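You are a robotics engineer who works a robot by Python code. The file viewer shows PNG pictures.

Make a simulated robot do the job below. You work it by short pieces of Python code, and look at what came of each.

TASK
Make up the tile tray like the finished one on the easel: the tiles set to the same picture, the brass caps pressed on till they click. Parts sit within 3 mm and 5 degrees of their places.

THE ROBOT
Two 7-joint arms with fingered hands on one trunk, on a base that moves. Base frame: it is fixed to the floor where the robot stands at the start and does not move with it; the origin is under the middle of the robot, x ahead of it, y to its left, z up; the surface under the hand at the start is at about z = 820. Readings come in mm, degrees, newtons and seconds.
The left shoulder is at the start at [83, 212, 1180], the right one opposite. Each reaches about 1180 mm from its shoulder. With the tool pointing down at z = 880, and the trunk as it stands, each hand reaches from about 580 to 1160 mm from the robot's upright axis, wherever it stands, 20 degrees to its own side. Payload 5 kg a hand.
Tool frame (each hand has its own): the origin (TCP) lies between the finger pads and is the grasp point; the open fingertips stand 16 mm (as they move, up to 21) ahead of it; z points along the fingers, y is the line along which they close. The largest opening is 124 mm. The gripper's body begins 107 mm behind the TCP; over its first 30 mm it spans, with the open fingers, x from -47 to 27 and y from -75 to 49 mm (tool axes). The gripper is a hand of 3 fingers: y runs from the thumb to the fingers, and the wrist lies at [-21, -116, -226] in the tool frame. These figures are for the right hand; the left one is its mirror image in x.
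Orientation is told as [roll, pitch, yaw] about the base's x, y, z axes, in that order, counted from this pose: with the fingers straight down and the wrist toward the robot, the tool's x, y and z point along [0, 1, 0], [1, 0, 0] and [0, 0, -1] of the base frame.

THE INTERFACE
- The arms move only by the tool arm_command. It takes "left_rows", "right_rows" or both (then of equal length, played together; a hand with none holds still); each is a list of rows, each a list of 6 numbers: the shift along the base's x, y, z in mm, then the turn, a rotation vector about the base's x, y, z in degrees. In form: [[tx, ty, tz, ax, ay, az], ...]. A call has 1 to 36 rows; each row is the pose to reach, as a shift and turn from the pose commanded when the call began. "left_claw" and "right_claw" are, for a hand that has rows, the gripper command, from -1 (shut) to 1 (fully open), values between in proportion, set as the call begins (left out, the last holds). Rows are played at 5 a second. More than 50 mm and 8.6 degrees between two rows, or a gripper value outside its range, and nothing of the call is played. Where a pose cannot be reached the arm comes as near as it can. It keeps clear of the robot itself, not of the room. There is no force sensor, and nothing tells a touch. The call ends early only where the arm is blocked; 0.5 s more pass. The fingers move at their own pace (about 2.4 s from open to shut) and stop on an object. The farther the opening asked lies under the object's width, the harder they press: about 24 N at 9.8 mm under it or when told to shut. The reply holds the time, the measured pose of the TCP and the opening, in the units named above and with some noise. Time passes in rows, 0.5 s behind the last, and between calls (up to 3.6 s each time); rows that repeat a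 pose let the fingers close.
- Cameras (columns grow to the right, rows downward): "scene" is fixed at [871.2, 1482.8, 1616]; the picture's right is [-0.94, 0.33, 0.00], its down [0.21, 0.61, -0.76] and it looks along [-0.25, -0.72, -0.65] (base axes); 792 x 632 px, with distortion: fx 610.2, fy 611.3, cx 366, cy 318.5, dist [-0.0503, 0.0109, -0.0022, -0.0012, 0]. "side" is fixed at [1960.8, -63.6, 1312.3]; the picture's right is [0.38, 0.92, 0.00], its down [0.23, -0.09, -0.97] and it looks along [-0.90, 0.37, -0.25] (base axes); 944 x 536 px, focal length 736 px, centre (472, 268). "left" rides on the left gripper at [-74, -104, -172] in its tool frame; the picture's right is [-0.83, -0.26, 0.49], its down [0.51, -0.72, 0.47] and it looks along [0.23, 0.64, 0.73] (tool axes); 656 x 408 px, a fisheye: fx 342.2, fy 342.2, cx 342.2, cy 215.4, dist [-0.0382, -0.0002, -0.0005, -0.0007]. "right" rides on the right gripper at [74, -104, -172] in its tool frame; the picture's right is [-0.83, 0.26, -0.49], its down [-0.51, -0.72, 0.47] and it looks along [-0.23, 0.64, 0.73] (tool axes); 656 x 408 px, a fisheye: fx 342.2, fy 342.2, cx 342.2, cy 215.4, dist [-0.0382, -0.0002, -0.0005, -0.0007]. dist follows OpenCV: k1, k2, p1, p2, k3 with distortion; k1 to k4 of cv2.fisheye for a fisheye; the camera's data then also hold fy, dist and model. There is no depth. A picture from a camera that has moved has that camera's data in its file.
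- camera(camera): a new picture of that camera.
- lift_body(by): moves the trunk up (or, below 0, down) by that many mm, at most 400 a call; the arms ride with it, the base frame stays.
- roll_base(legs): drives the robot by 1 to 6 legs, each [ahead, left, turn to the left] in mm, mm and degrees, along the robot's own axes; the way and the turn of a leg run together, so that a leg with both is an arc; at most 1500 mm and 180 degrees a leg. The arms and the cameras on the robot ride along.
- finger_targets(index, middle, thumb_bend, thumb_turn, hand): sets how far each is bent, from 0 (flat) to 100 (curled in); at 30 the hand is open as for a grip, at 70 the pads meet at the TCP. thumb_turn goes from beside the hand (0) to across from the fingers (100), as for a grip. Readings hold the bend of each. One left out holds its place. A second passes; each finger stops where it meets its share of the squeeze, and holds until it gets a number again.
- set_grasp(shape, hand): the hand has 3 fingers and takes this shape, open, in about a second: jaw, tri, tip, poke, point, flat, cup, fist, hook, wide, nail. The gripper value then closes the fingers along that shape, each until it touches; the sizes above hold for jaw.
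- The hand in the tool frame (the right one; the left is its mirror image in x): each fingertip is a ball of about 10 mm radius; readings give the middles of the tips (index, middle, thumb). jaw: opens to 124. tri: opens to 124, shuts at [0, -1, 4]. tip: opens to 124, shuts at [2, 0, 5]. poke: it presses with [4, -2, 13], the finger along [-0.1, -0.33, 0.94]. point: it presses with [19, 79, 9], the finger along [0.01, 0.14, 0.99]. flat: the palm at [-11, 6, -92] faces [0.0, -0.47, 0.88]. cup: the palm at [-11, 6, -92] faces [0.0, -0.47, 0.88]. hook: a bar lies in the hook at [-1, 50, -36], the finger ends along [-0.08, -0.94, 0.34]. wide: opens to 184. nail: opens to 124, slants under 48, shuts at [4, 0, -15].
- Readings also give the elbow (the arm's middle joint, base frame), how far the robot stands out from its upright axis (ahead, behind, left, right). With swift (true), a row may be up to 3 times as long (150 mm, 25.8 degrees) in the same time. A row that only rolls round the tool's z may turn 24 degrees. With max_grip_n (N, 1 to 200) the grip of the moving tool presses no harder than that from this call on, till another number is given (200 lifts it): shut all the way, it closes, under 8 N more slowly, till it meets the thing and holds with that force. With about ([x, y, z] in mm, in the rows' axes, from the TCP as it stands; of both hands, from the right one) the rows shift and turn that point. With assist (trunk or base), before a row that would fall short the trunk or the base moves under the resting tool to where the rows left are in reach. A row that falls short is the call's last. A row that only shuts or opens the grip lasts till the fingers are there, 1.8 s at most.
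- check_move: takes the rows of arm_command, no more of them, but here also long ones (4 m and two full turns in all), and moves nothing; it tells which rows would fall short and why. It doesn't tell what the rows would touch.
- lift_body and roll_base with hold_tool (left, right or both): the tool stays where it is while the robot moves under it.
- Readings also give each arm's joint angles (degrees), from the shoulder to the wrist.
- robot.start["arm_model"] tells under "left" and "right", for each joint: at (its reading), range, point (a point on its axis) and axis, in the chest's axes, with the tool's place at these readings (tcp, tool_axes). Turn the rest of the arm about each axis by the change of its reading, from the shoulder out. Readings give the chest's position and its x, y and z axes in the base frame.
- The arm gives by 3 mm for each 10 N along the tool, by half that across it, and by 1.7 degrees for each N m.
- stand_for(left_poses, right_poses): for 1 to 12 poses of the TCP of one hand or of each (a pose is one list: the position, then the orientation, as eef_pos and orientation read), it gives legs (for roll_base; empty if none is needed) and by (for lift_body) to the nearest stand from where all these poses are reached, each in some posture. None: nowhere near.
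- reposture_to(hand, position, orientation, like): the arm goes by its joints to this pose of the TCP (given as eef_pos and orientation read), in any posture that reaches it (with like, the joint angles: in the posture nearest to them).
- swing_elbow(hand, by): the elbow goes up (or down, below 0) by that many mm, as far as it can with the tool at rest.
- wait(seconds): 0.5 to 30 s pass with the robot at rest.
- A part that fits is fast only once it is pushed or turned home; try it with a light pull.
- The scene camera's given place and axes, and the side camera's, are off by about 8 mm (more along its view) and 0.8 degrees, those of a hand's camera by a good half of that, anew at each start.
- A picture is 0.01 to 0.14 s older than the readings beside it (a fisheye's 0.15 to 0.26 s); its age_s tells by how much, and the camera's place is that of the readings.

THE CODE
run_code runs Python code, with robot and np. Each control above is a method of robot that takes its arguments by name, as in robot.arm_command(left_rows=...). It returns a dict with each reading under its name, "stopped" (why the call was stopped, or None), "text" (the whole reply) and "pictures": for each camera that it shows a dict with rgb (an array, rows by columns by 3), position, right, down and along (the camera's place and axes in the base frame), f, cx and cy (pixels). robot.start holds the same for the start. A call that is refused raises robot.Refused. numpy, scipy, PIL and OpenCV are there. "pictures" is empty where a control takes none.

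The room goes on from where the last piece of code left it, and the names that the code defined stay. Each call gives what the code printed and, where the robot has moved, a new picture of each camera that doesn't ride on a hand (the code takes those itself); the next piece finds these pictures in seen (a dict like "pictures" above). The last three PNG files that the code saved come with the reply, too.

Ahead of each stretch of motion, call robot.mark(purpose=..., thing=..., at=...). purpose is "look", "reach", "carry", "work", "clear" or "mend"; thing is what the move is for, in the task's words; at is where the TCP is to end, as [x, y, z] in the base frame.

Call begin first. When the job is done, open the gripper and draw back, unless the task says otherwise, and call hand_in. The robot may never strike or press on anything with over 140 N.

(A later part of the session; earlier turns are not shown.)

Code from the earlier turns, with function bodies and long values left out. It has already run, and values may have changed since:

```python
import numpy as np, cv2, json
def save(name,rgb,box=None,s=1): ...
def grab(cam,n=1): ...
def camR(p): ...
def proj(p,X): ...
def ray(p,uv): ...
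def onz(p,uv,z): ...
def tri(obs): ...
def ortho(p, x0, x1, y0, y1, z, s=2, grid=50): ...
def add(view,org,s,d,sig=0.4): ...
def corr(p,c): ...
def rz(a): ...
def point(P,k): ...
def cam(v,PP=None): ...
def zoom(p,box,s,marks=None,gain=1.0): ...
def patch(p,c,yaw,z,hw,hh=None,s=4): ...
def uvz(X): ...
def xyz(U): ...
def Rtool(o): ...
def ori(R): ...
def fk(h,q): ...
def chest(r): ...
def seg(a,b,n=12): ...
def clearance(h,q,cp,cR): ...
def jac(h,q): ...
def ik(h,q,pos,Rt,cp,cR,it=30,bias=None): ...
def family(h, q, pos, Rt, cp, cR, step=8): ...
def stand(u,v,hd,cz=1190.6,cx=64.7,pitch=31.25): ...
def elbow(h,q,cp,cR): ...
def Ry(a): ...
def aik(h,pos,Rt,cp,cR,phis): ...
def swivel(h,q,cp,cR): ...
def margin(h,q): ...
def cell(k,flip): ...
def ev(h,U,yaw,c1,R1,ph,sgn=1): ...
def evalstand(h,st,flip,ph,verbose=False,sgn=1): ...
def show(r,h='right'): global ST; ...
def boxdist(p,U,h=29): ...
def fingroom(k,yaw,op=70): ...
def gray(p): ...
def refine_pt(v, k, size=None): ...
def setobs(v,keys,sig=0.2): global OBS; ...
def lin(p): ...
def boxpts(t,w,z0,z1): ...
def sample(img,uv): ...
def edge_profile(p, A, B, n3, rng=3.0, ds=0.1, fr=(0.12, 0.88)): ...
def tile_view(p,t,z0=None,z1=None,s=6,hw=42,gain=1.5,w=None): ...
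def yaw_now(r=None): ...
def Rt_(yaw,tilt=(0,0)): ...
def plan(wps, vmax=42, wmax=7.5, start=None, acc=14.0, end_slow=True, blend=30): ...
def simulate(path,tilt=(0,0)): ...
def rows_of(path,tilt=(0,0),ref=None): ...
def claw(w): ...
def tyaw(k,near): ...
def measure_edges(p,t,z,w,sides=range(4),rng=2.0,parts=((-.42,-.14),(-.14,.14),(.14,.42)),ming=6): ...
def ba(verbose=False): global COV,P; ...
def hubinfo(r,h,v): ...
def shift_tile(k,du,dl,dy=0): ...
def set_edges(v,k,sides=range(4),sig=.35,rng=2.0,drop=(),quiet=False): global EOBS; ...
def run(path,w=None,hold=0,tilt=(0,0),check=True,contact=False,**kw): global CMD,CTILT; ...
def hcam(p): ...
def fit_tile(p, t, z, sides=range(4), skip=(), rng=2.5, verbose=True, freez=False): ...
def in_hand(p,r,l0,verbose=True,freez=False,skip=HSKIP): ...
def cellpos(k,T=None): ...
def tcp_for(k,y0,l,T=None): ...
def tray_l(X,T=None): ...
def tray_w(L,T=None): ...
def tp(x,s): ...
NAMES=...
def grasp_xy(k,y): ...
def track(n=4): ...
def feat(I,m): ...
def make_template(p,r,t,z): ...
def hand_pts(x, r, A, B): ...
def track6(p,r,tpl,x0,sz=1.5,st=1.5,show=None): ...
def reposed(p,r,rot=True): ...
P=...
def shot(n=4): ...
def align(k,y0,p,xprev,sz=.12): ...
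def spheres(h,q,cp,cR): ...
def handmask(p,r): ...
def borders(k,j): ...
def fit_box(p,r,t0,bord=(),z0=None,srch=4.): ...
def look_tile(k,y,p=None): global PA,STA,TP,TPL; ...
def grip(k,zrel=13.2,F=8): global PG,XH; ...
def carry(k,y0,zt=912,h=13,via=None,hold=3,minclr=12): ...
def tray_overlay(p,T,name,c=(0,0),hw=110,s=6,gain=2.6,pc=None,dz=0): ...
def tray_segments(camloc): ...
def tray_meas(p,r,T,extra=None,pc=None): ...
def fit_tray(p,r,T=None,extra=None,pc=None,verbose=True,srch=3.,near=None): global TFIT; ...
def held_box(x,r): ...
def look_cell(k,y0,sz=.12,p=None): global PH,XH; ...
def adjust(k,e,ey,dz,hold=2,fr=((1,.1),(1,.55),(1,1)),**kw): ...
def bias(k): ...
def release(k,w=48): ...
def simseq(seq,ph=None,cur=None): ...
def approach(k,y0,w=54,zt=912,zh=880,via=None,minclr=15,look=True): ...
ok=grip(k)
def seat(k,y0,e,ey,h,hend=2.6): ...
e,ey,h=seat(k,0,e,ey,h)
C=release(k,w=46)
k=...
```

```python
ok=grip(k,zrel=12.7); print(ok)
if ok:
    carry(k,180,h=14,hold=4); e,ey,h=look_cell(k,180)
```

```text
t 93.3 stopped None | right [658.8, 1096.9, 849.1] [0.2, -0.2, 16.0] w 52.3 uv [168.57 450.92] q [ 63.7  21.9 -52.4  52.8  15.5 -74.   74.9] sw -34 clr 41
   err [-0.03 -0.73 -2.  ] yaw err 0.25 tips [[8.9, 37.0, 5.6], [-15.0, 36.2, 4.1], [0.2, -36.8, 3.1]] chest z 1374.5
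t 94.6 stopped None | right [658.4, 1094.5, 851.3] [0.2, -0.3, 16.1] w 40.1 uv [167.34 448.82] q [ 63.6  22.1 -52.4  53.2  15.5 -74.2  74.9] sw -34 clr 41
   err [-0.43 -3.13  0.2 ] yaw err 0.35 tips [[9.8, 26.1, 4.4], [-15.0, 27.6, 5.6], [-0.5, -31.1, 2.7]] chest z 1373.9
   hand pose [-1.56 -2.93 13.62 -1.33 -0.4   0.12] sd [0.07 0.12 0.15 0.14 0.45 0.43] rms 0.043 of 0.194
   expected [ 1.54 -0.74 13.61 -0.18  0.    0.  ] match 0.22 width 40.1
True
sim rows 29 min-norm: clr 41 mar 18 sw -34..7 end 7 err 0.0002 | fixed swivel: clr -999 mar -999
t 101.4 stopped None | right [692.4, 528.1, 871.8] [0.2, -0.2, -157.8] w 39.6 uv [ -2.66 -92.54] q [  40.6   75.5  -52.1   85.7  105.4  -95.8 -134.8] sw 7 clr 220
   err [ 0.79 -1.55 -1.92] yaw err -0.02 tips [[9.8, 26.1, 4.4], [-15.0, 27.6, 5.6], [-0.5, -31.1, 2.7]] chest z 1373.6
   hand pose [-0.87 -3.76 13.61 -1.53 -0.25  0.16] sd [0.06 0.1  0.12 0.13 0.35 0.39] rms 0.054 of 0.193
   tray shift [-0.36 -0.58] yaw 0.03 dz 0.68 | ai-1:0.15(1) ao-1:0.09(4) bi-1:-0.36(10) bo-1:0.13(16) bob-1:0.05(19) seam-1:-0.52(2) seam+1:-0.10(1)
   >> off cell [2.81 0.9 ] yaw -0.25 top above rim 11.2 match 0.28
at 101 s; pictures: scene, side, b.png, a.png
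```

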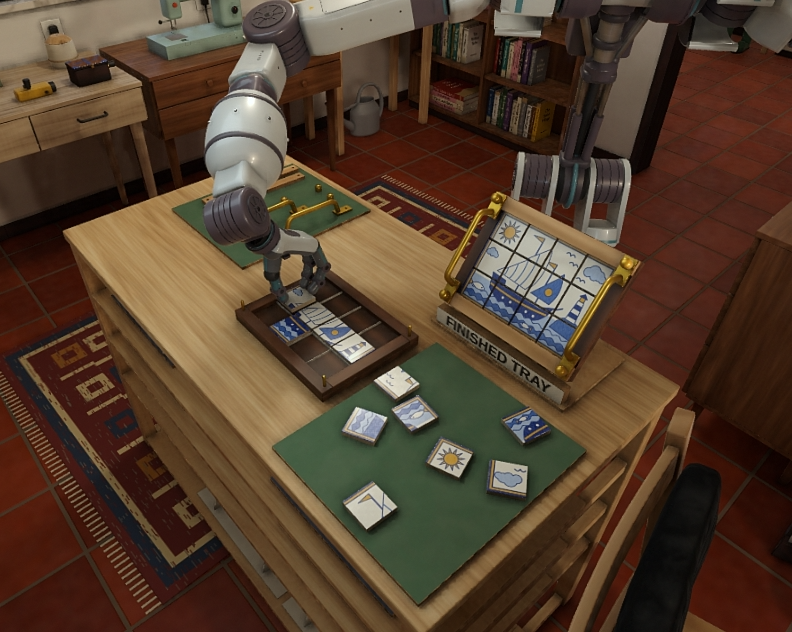

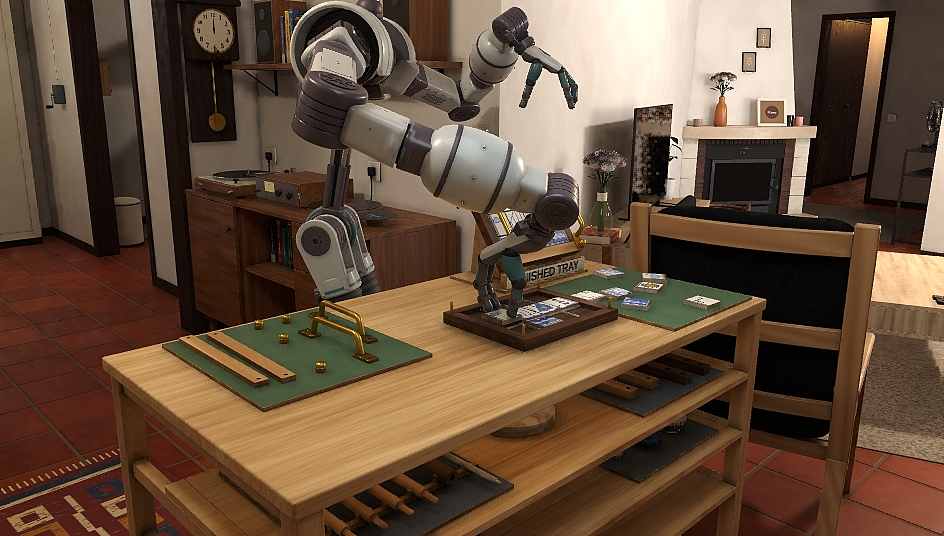

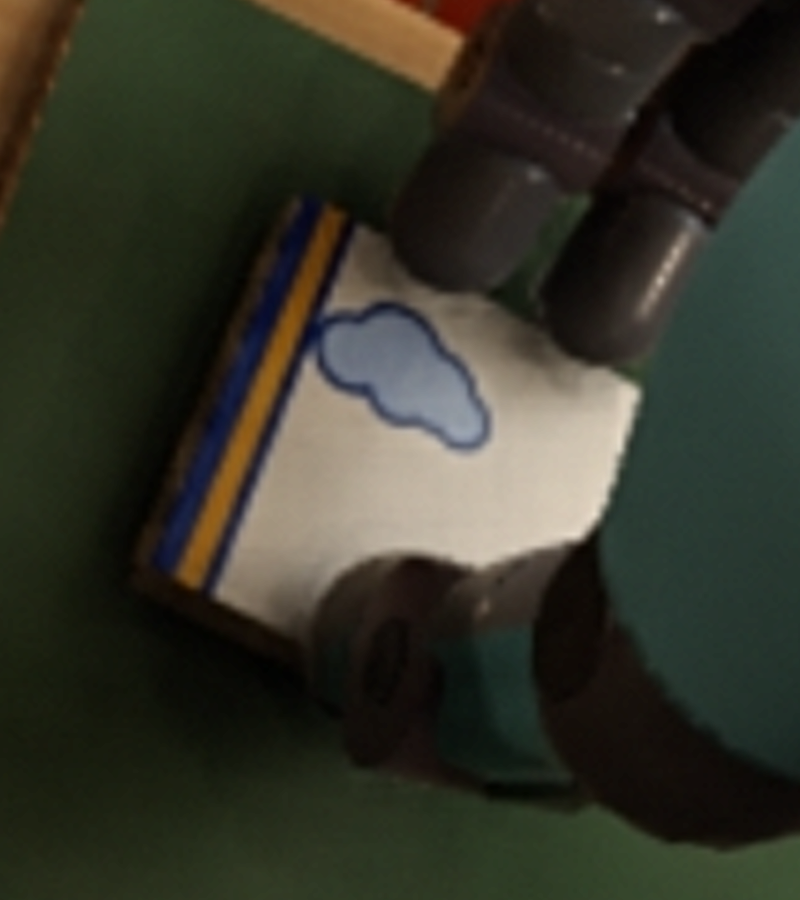

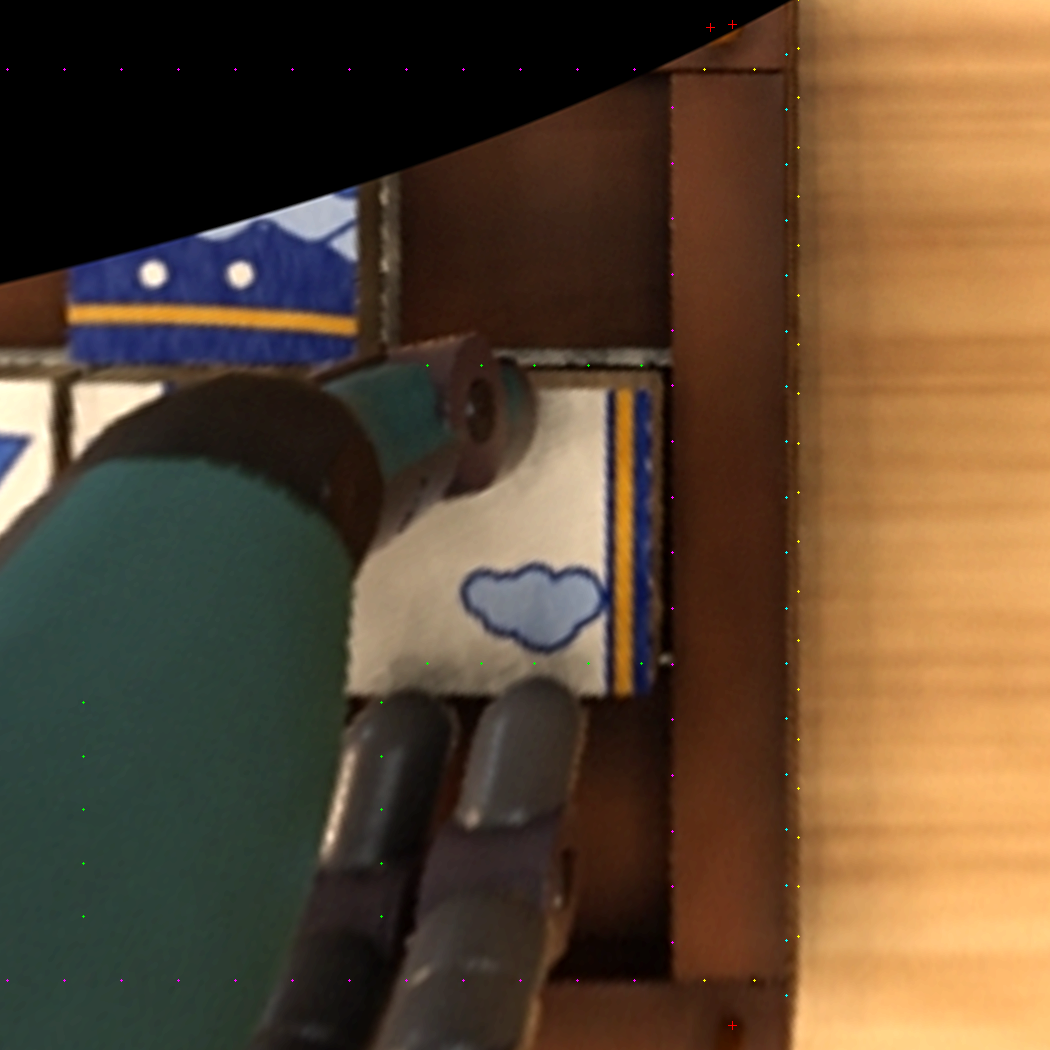

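```python
import inspect
e,ey,h=seat(k,180,e,ey,h,hend=1.6)
print(e,ey,h)
```

```text
t 102.7 stopped None | right [687.1, 527.9, 865.7] [0.2, -0.2, -157.4] w 39.6 uv [ -7.68 -90.84] q [  40.2   75.4  -52.2   86.1  105.1  -95.4 -135.1] sw 7 clr 217
   err [-1.88 -0.74 -3.13] yaw err 0.13 tips [[9.8, 26.1, 4.4], [-15.0, 27.6, 5.6], [1.4, -31.6, 3.1]] chest z 1373.6
   hand pose [-0.87 -3.76 13.61 -1.53 -0.25  0.16] sd [0.06 0.1  0.12 0.13 0.35 0.4 ] rms 0.054 of 0.195
   tray shift [-1.36  0.58] yaw -0.03 dz -0.46 | ai-1:-0.10(1) ao-1:-0.34(4) bi-1:-0.28(9) bo-1:0.10(16) bob-1:0.07(19) du-1:0.14(2) seam-1:-0.74(2) seam+1:-0.14(1)
   >> off cell [-1.12  1.47] yaw 0.21 top above rim 6.2 match 0.28
t 103.8 stopped None | right [689.6, 527.1, 862.8] [0.2, -0.1, -157.8] w 39.6 uv [ -5.63 -92.48] q [  39.9   75.1  -52.3   85.6  105.1  -95.  -135. ] sw 7 clr 217
   err [-0.4  -1.06 -0.99] yaw err -0.11 tips [[9.8, 26.1, 4.4], [-15.0, 27.6, 5.6], [1.4, -31.6, 3.1]] chest z 1373.6
   hand pose [-0.86 -3.76 13.62 -1.54 -0.25  0.23] sd [0.08 0.13 0.19 0.13 0.35 0.41] rms 0.053 of 0.195
   tray shift [-0.04 -0.89] yaw 0.01 dz 0.87 | ai-1:0.23(1) ao-1:-0.03(5) bi-1:-0.35(9) bo-1:0.15(17) bob-1:0.01(18) seam-1:-0.31(2) seam+1:-0.08(1)
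   >> off cell [-0.41  1.26] yaw -0.24 top above rim 2.0 match 0.27
[-0.41  1.26] -0.23782448043971272 2.0001563852986237
at 104 s; pictures: scene, side, a.png
```

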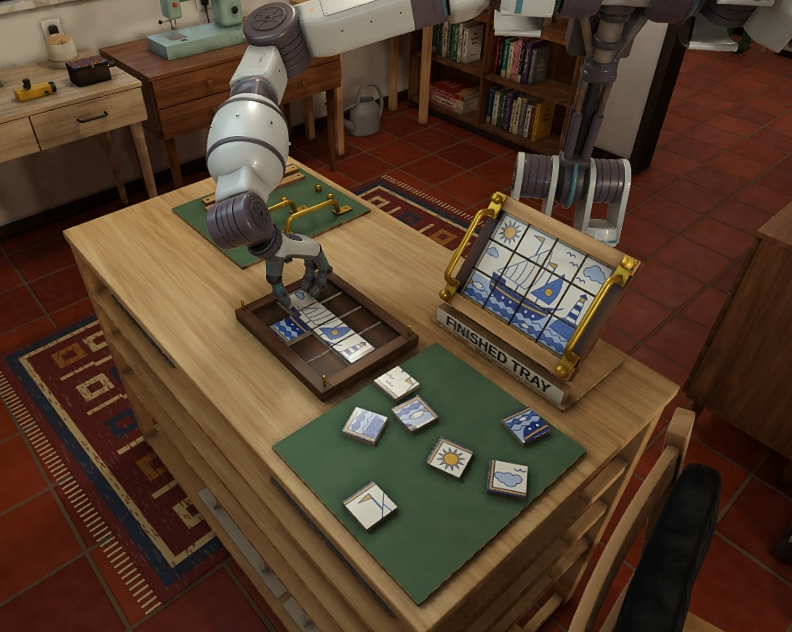

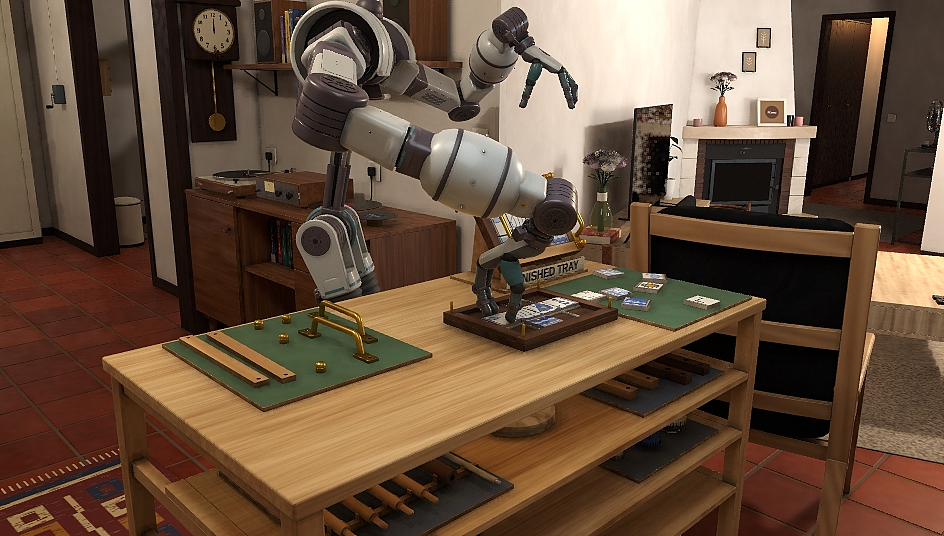

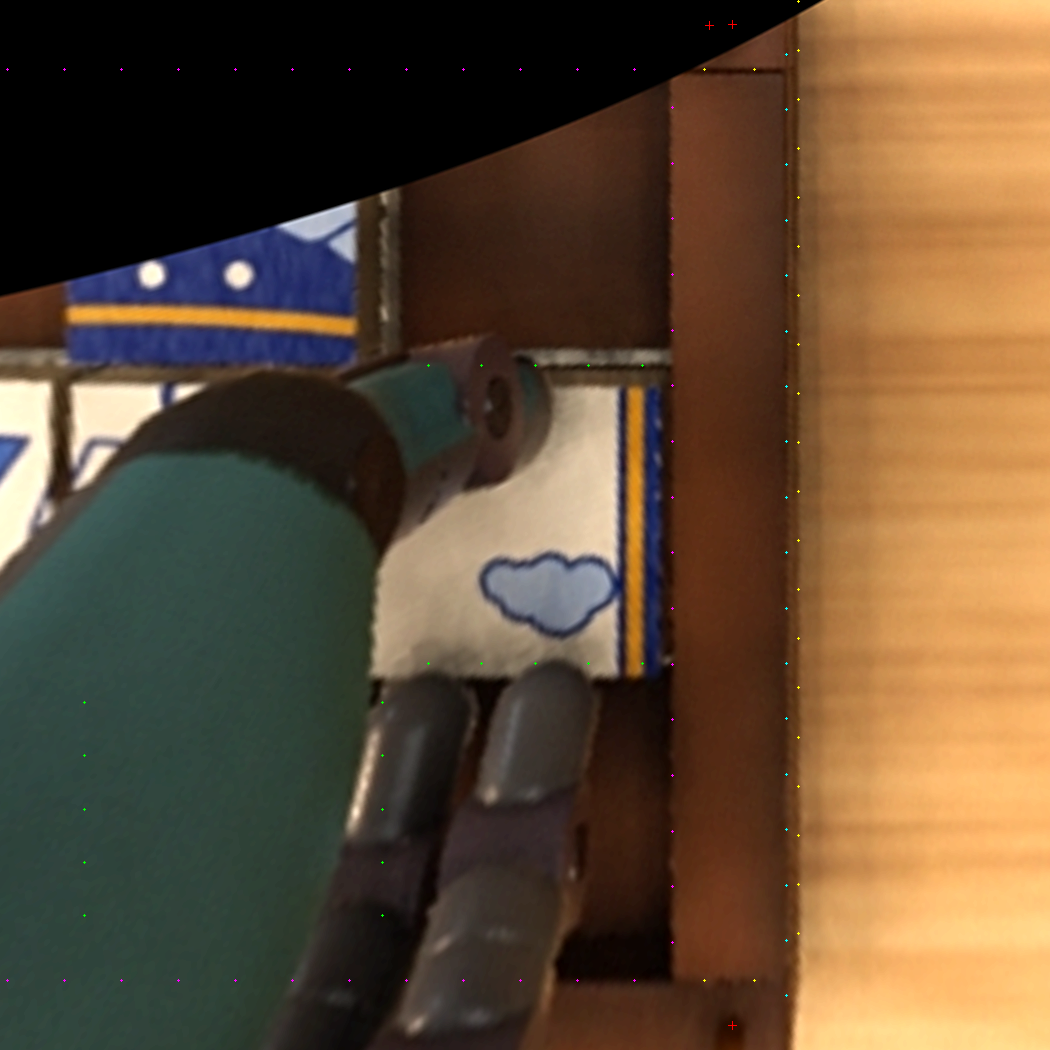

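```python
C=release(k,w=46)
```

```text
t 104.7 stopped None | right [688.4, 527.0, 862.7] [0.2, -0.1, -157.8] w 45.5 uv [ -6.79 -92.14] q [  39.8   75.3  -52.2   85.8  105.2  -94.9 -135. ] sw 7 clr 217
   err [-1.6  -1.16 -1.09] yaw err -0.11 tips [[9.0, 32.9, 4.6], [-16.1, 33.1, 4.0], [-0.4, -33.5, 3.6]] chest z 1373.6
   hand pose [-0.69 -3.75 16.02 -1.36 -0.2  -0.02] sd [0.19 0.33 0.55 0.15 0.41 0.49] rms 0.049 of 0.179
   >> released: off [-1.18  1.17] corner heights [-0.35 -0.35 -0.47 -0.47] match 0.27
at 105 s; pictures: scene, side, c.png
```

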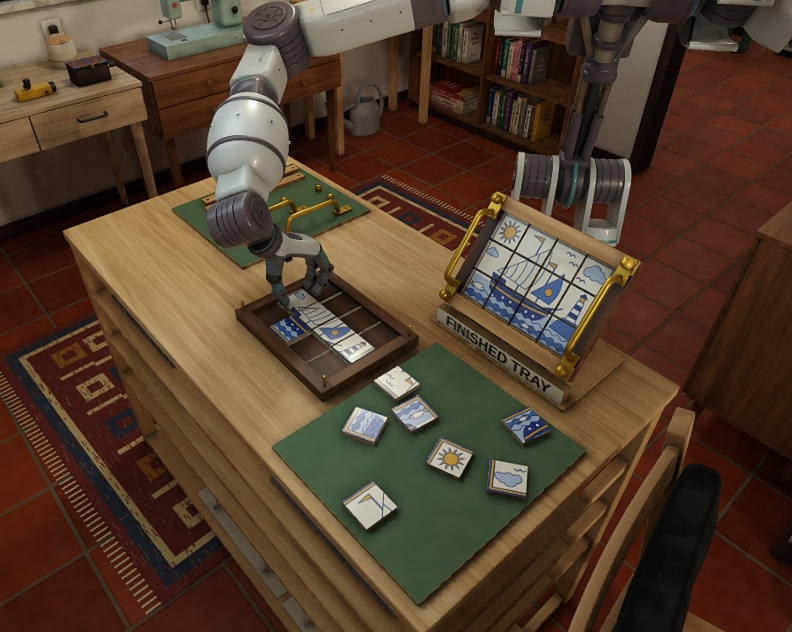

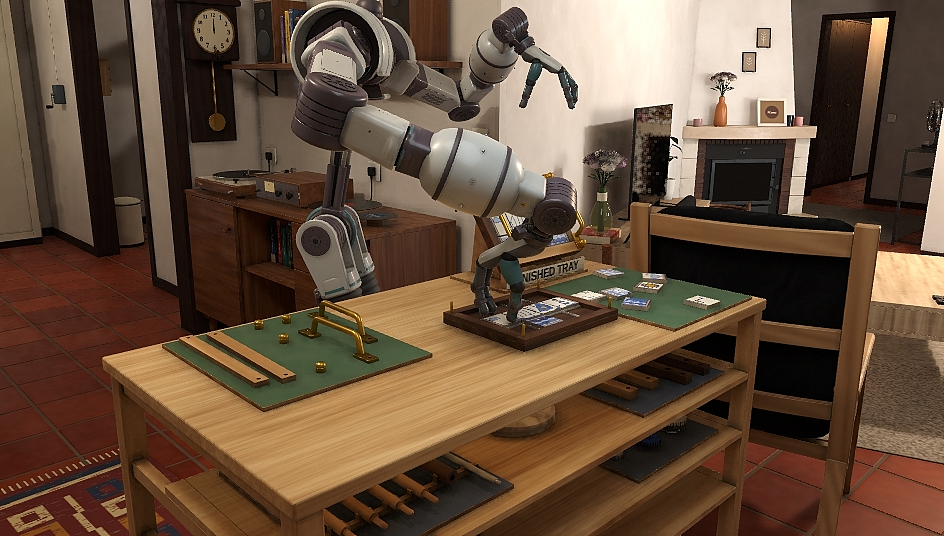

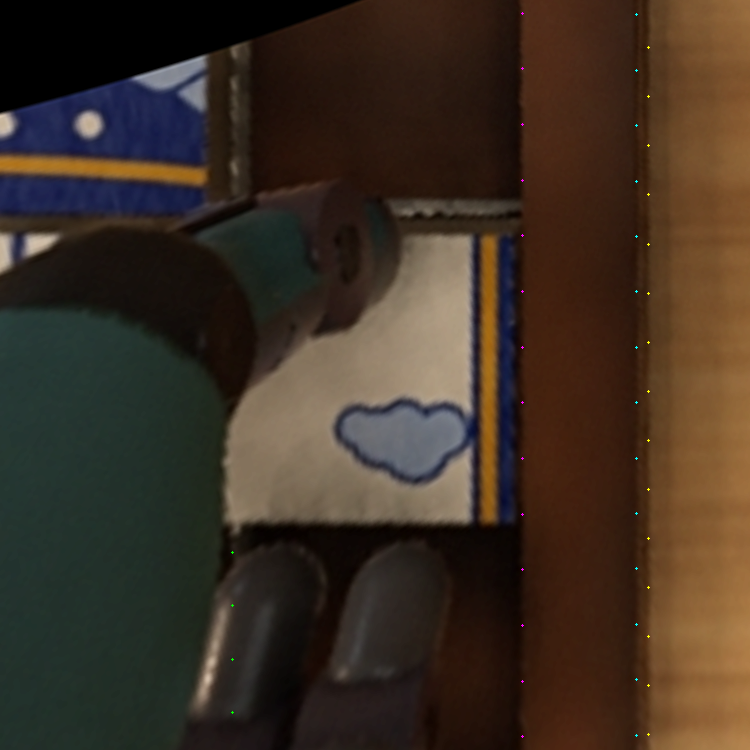

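```python
k='T01'; print(NAMES[k],P[k],uvz(np.r_[P[k][:2],0]))
t,z=approach(k,90)
```

```text
flag tile [ 707.86 1017.79  -70.  ] [186.22 359.52   0.  ]
sim rows 17 min-norm: clr 159 mar 18 sw -26..7 end -26 err 0.0003 | fixed swivel: clr 179 mar 19
t 108.7 stopped None | right [707.3, 1017.5, 879.3] [0.2, -0.1, 110.0] w 52.3 uv [185.6  359.45] q [ 65.7  36.3 -50.7  47.1  88.2 -59.2 -53.2] sw -26 clr 157
   err [ 0.06 -1.7  -1.79] yaw err 0.00 tips [[8.6, 36.9, 4.7], [-16.4, 37.1, 5.2], [-0.5, -37.9, 4.2]] chest z 1373.6
   box 0t:0.03(6) 1t:0.33(2) 2b:-0.01(3) 2g:0.59(2) 2h:0.25(3) 2t:-0.68(3) 3b:-0.15(3) 3t:0.10(6)
   tile vs estimate [ 0.07  0.04 -0.13] z 837.8
at 109 s; pictures: scene, side, a.png
```

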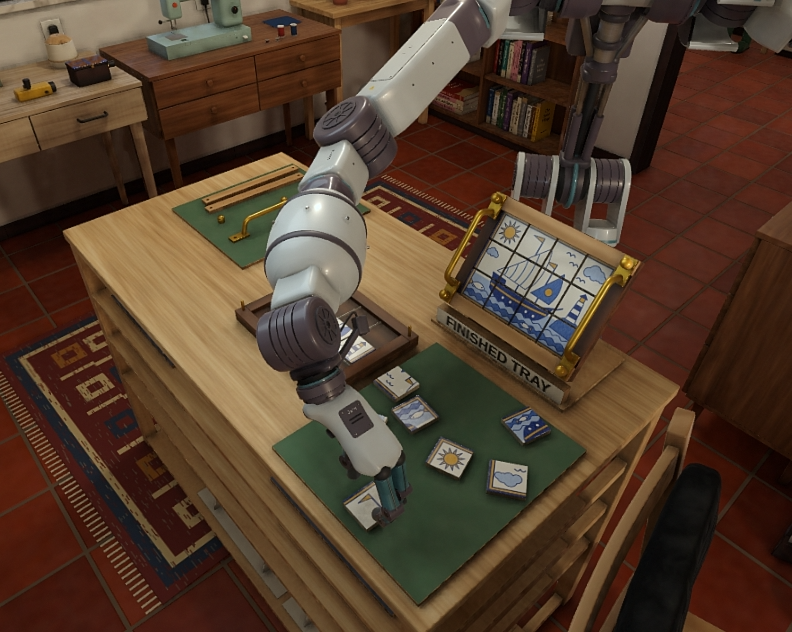

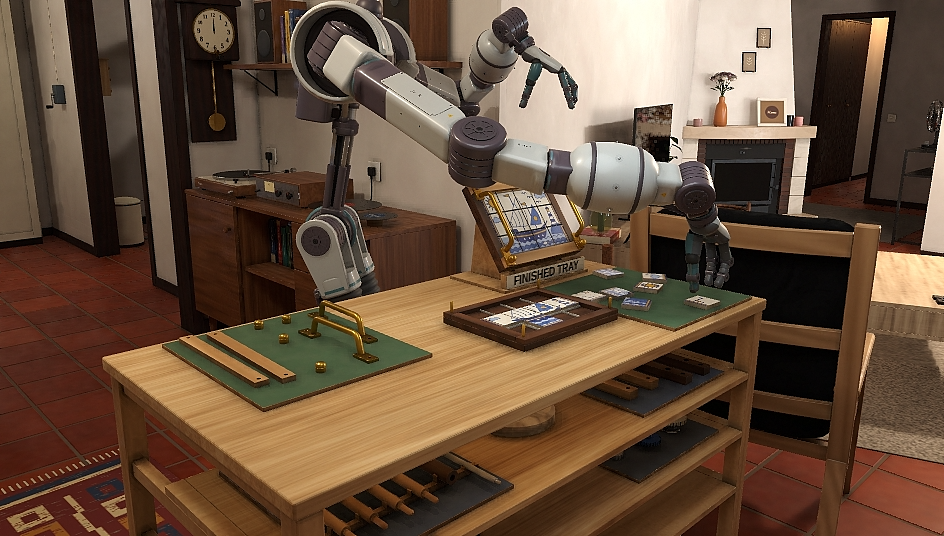

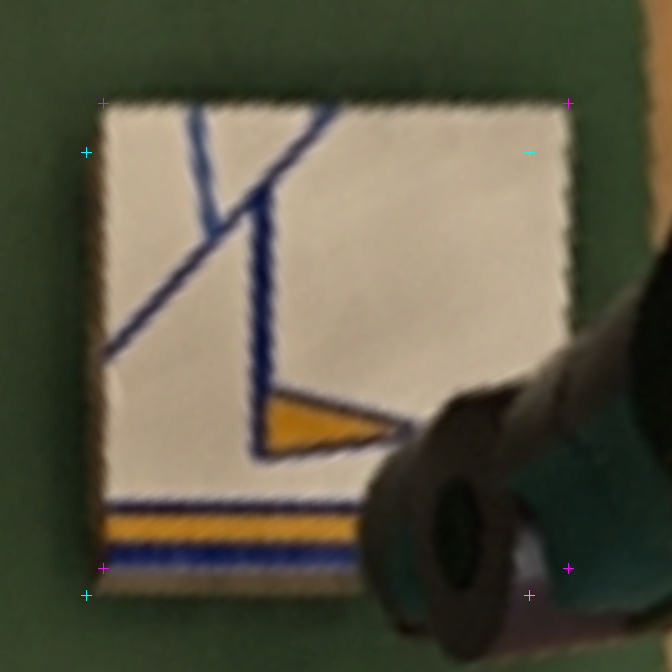

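```python
ok=grip(k,zrel=12.8); print(ok)
if ok:
    carry(k,0,h=14,hold=4); e,ey,h=look_cell(k,0)
```

```text
t 110.2 stopped None | right [705.6, 1020.3, 850.3] [0.1, -0.1, 110.0] w 52.3 uv [185.01 362.67] q [ 65.3  35.  -51.9  44.1  89.8 -57.3 -55.8] sw -26 clr 145
   err [-0.04  0.51 -2.08] yaw err 0.14 tips [[8.6, 36.9, 4.7], [-16.4, 37.1, 5.2], [-0.5, -37.9, 4.2]] chest z 1373.3
t 111.4 stopped None | right [704.6, 1020.6, 851.8] [0.2, -0.2, 110.0] w 36.7 uv [184.18 363.31] q [ 65.3  35.  -51.8  44.   89.8 -57.3 -55.9] sw -26 clr 145
   err [-1.04  0.81 -0.58] yaw err 0.14 tips [[8.6, 25.4, 5.3], [-15.8, 29.3, 5.5], [0.1, -29.5, 3.0]] chest z 1373.3
   hand pose [-1.97 -1.91 14.01 -0.8  -0.45  0.11] sd [0.07 0.13 0.15 0.16 0.71 0.25] rms 0.033 of 0.200
   expected [-2.23 -3.79 14.   -0.14  0.    0.  ] match 0.16 width 36.7
True
sim rows 17 min-norm: clr 88 mar 14 sw -25..24 end 24 err 0.0003 | fixed swivel: clr 88 mar 14
t 115.7 stopped None | right [616.1, 565.5, 874.5] [0.1, 0.0, 21.7] w 36.4 uv [-60.63 -30.42] q [ 20.1  89.5 -52.6 128.2  18.9 -64.7 108.8] sw 24 clr 86
   err [-0.02 -0.77 -0.38] yaw err 0.01 tips [[8.6, 25.4, 5.3], [-15.8, 29.3, 5.5], [0.1, -29.5, 3.0]] chest z 1373.4
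   hand pose [-2.19 -2.55 14.02 -0.31 -0.03  0.82] sd [0.07 0.13 0.13 0.21 0.54 0.29] rms 0.081 of 0.200
   tray shift [-0.81  0.79] yaw -0.02 dz 0.15 | ai-1:0.12(14) ai+1:0.14(12) ao-1:-0.03(19) ao+1:0.01(20) aob-1:0.27(20) bi+1:0.04(16) bo+1:-0.03(20) dv-1:0.08(5) dv+1:0.11(10) seam-1:-0.63(2) seam+1:0.32(1)
   >> off cell [ 0.56 -2.84] yaw 0.51 top above rim 14.0 match 0.41
at 116 s; pictures: scene, side, b.png, a.png
```

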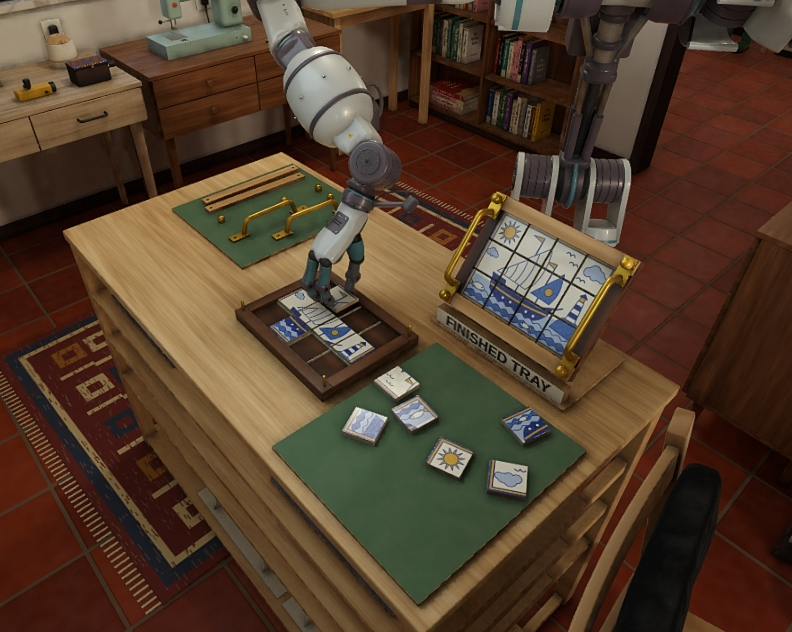

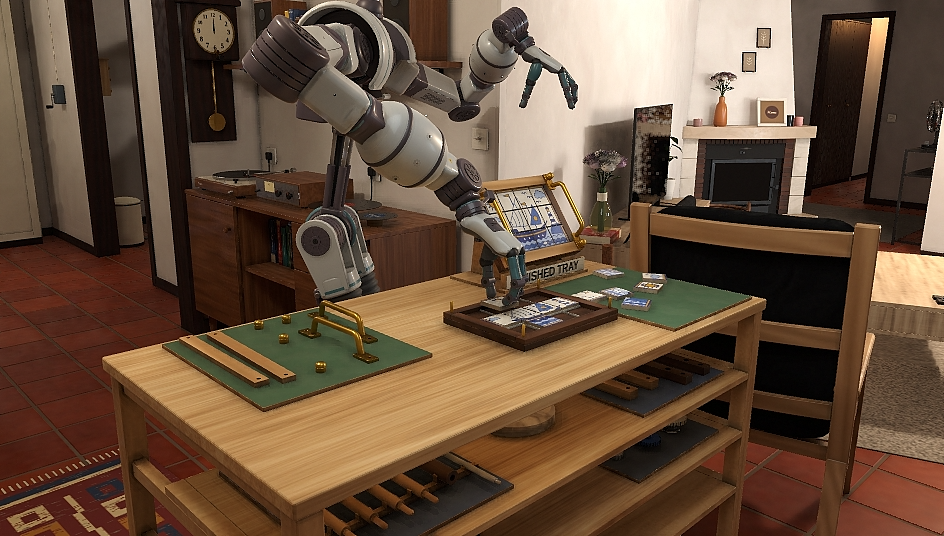

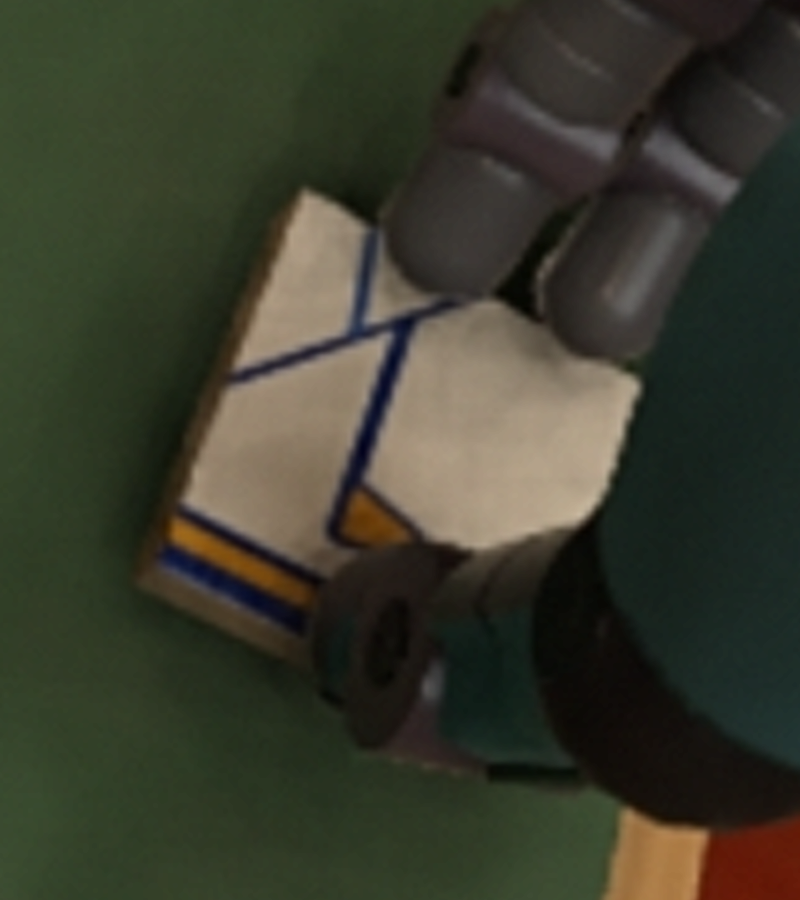

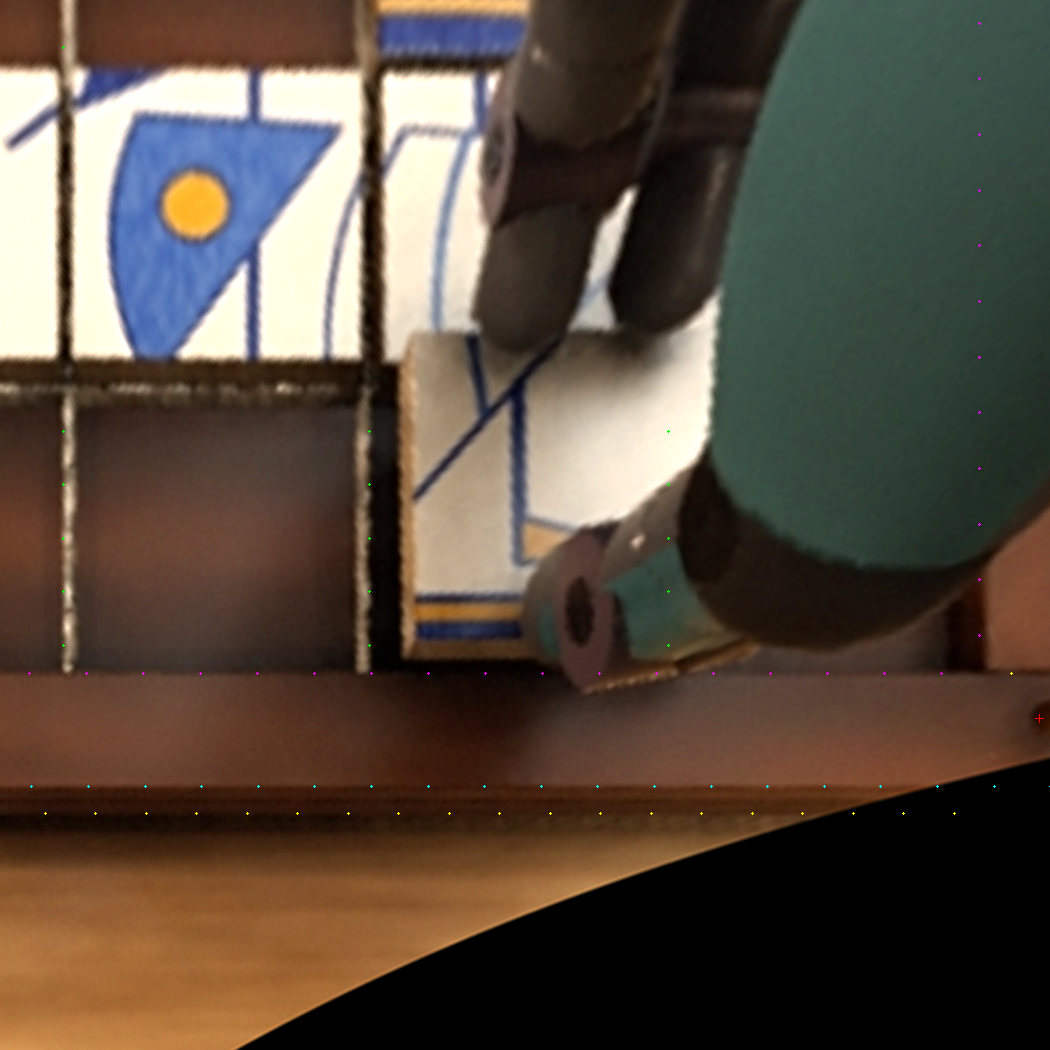

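```python
e,ey,h=seat(k,0,e,ey,h,hend=2.6)
print(e,ey,h)
```

```text
t 117.0 stopped None | right [615.7, 568.5, 865.1] [0.0, -0.1, 21.2] w 36.4 uv [-59.93 -27.47] q [ 20.   88.2 -52.6 127.5  18.5 -65.5 108.8] sw 23 clr 81
   err [ 0.56 -0.44 -2.06] yaw err 0.02 tips [[8.6, 25.4, 5.3], [-15.8, 29.3, 5.5], [0.1, -29.5, 3.0]] chest z 1373.4
   hand pose [-2.19 -2.58 14.03 -0.31  0.14  0.87] sd [0.07 0.14 0.12 0.21 0.6  0.29] rms 0.081 of 0.199
   tray shift [-0.18  0.43] yaw 0.02 dz -1.02 | ai-1:-0.03(10) ai+1:0.10(14) ao-1:-0.02(18) ao+1:0.06(19) aob-1:0.22(20) bi+1:0.01(16) bo+1:-0.16(20) dv+1:0.26(10) seam-1:-0.60(2) seam+1:-0.17(2)
   >> off cell [0.59 0.5 ] yaw -0.02 top above rim 5.8 match 0.41
t 118.1 stopped None | right [615.2, 567.6, 862.2] [0.0, -0.1, 21.2] w 36.2 uv [-60.72 -28.13] q [ 19.8  88.  -52.7 127.3  18.  -65.3 109.1] sw 23 clr 80
   err [ 0.19 -0.91 -1.38] yaw err -0.00 tips [[8.6, 25.4, 5.3], [-15.8, 29.3, 5.5], [0.1, -29.5, 3.0]] chest z 1373.4
   hand pose [-2.26 -2.6  14.05 -0.2   0.24  0.84] sd [0.09 0.17 0.2  0.21 0.7  0.3 ] rms 0.082 of 0.199
   tray shift [0.03 1.  ] yaw 0.04 dz -0.54 | ai-1:-0.00(10) ai+1:0.06(13) ao-1:0.03(18) ao+1:0.09(19) aob-1:0.18(19) bi+1:0.02(15) bo+1:-0.18(20) dv+1:0.19(10) seam-1:-0.58(2) seam+1:-0.27(2)
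   >> off cell [-0.43 -0.79] yaw 0.06 top above rim 2.4 match 0.41
[-0.43 -0.79] 0.06262624510648607 2.3858107483973754
at 118 s; pictures: scene, side, a.png
```

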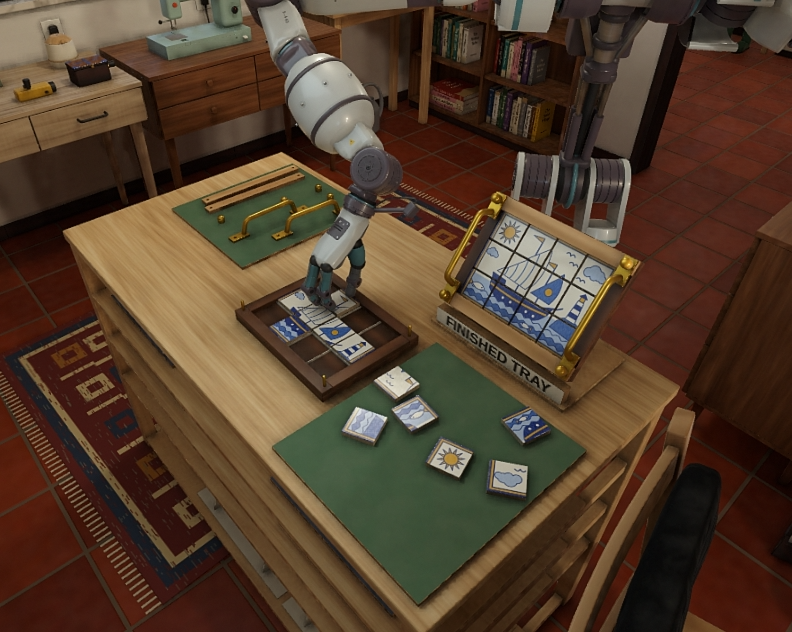

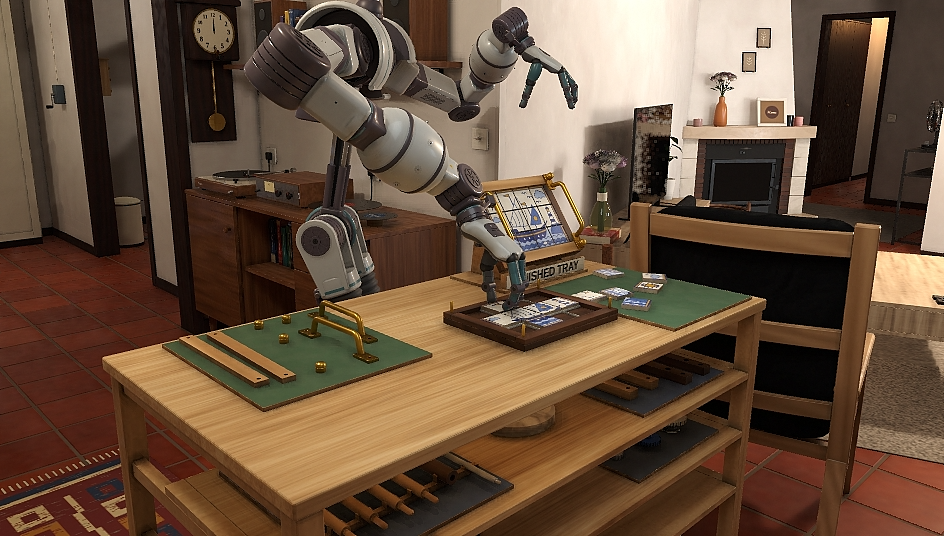

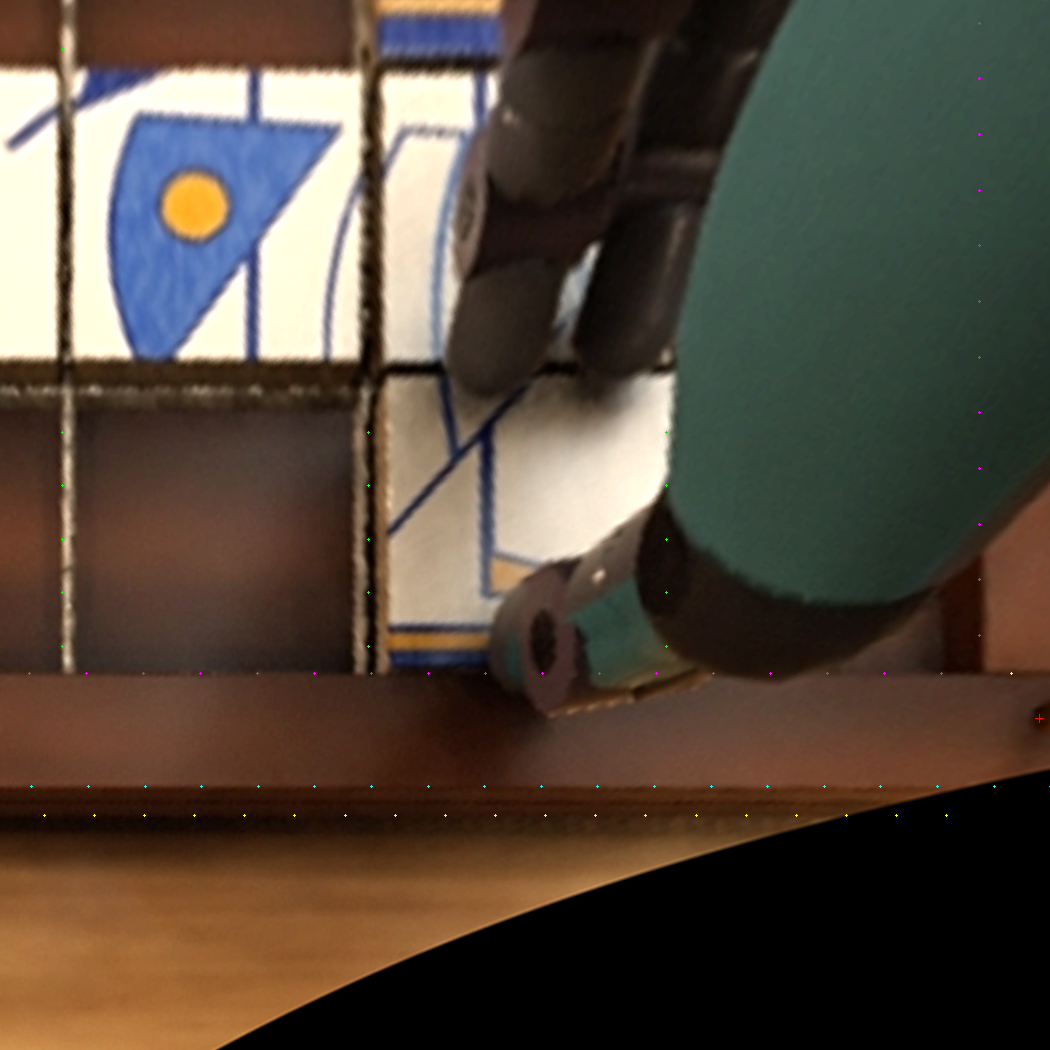

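```python
C=release(k,w=46)
if np.abs(C).max()<2:
    k='T02'; print(NAMES[k],P[k],uvz(np.r_[P[k][:2],0]))
    t,z=approach(k,0)
```

```text
t 119.3 stopped None | right [615.0, 567.5, 862.2] [-0.1, -0.1, 21.2] w 45.6 uv [-60.94 -28.15] q [ 19.8  88.1 -52.8 127.4  18.  -65.3 109.1] sw 23 clr 80
   err [-0.01 -1.01 -1.38] yaw err -0.00 tips [[9.1, 33.6, 4.7], [-16.0, 33.0, 5.1], [0.2, -33.7, 2.9]] chest z 1373.4
   hand pose [-2.21 -2.27 16.42 -0.22  0.71  0.26] sd [0.21 0.36 0.62 0.16 0.89 0.38] rms 0.077 of 0.193
   >> released: off [-0.07 -0.73] corner heights [ 0.47 -0.16  0.01  0.63] match 0.40
birds tile [581.81 801.35  20.75] [ -8.66 202.18   0.  ]
sim rows 11 min-norm: clr 67 mar 14 sw -18..23 end -17 err 0.0001 | fixed swivel: clr 79 mar 1
t 122.0 stopped None | right [582.4, 804.3, 880.7] [0.1, -0.1, 20.5] w 52.7 uv [ -7.05 204.72] q [ 41.6  56.8 -52.3 111.9  21.8 -87.   90.1] sw -15 clr 69
   err [ 0.35 -0.28 -0.68] yaw err -0.25 tips [[8.9, 37.1, 4.1], [-16.2, 36.9, 5.4], [-0.6, -37.4, 3.4]] chest z 1373.9
   box 0g:0.51(6) 0h:0.05(6) 0t:-0.46(6) 1t:0.16(1) 2b:-0.13(3) 2t:0.59(3) 3b:0.06(6) 3t:0.04(5)
   tile vs estimate [ 0.04  0.48 -0.34] z 837.8
at 122 s; pictures: scene, side, c.png, a.png
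```

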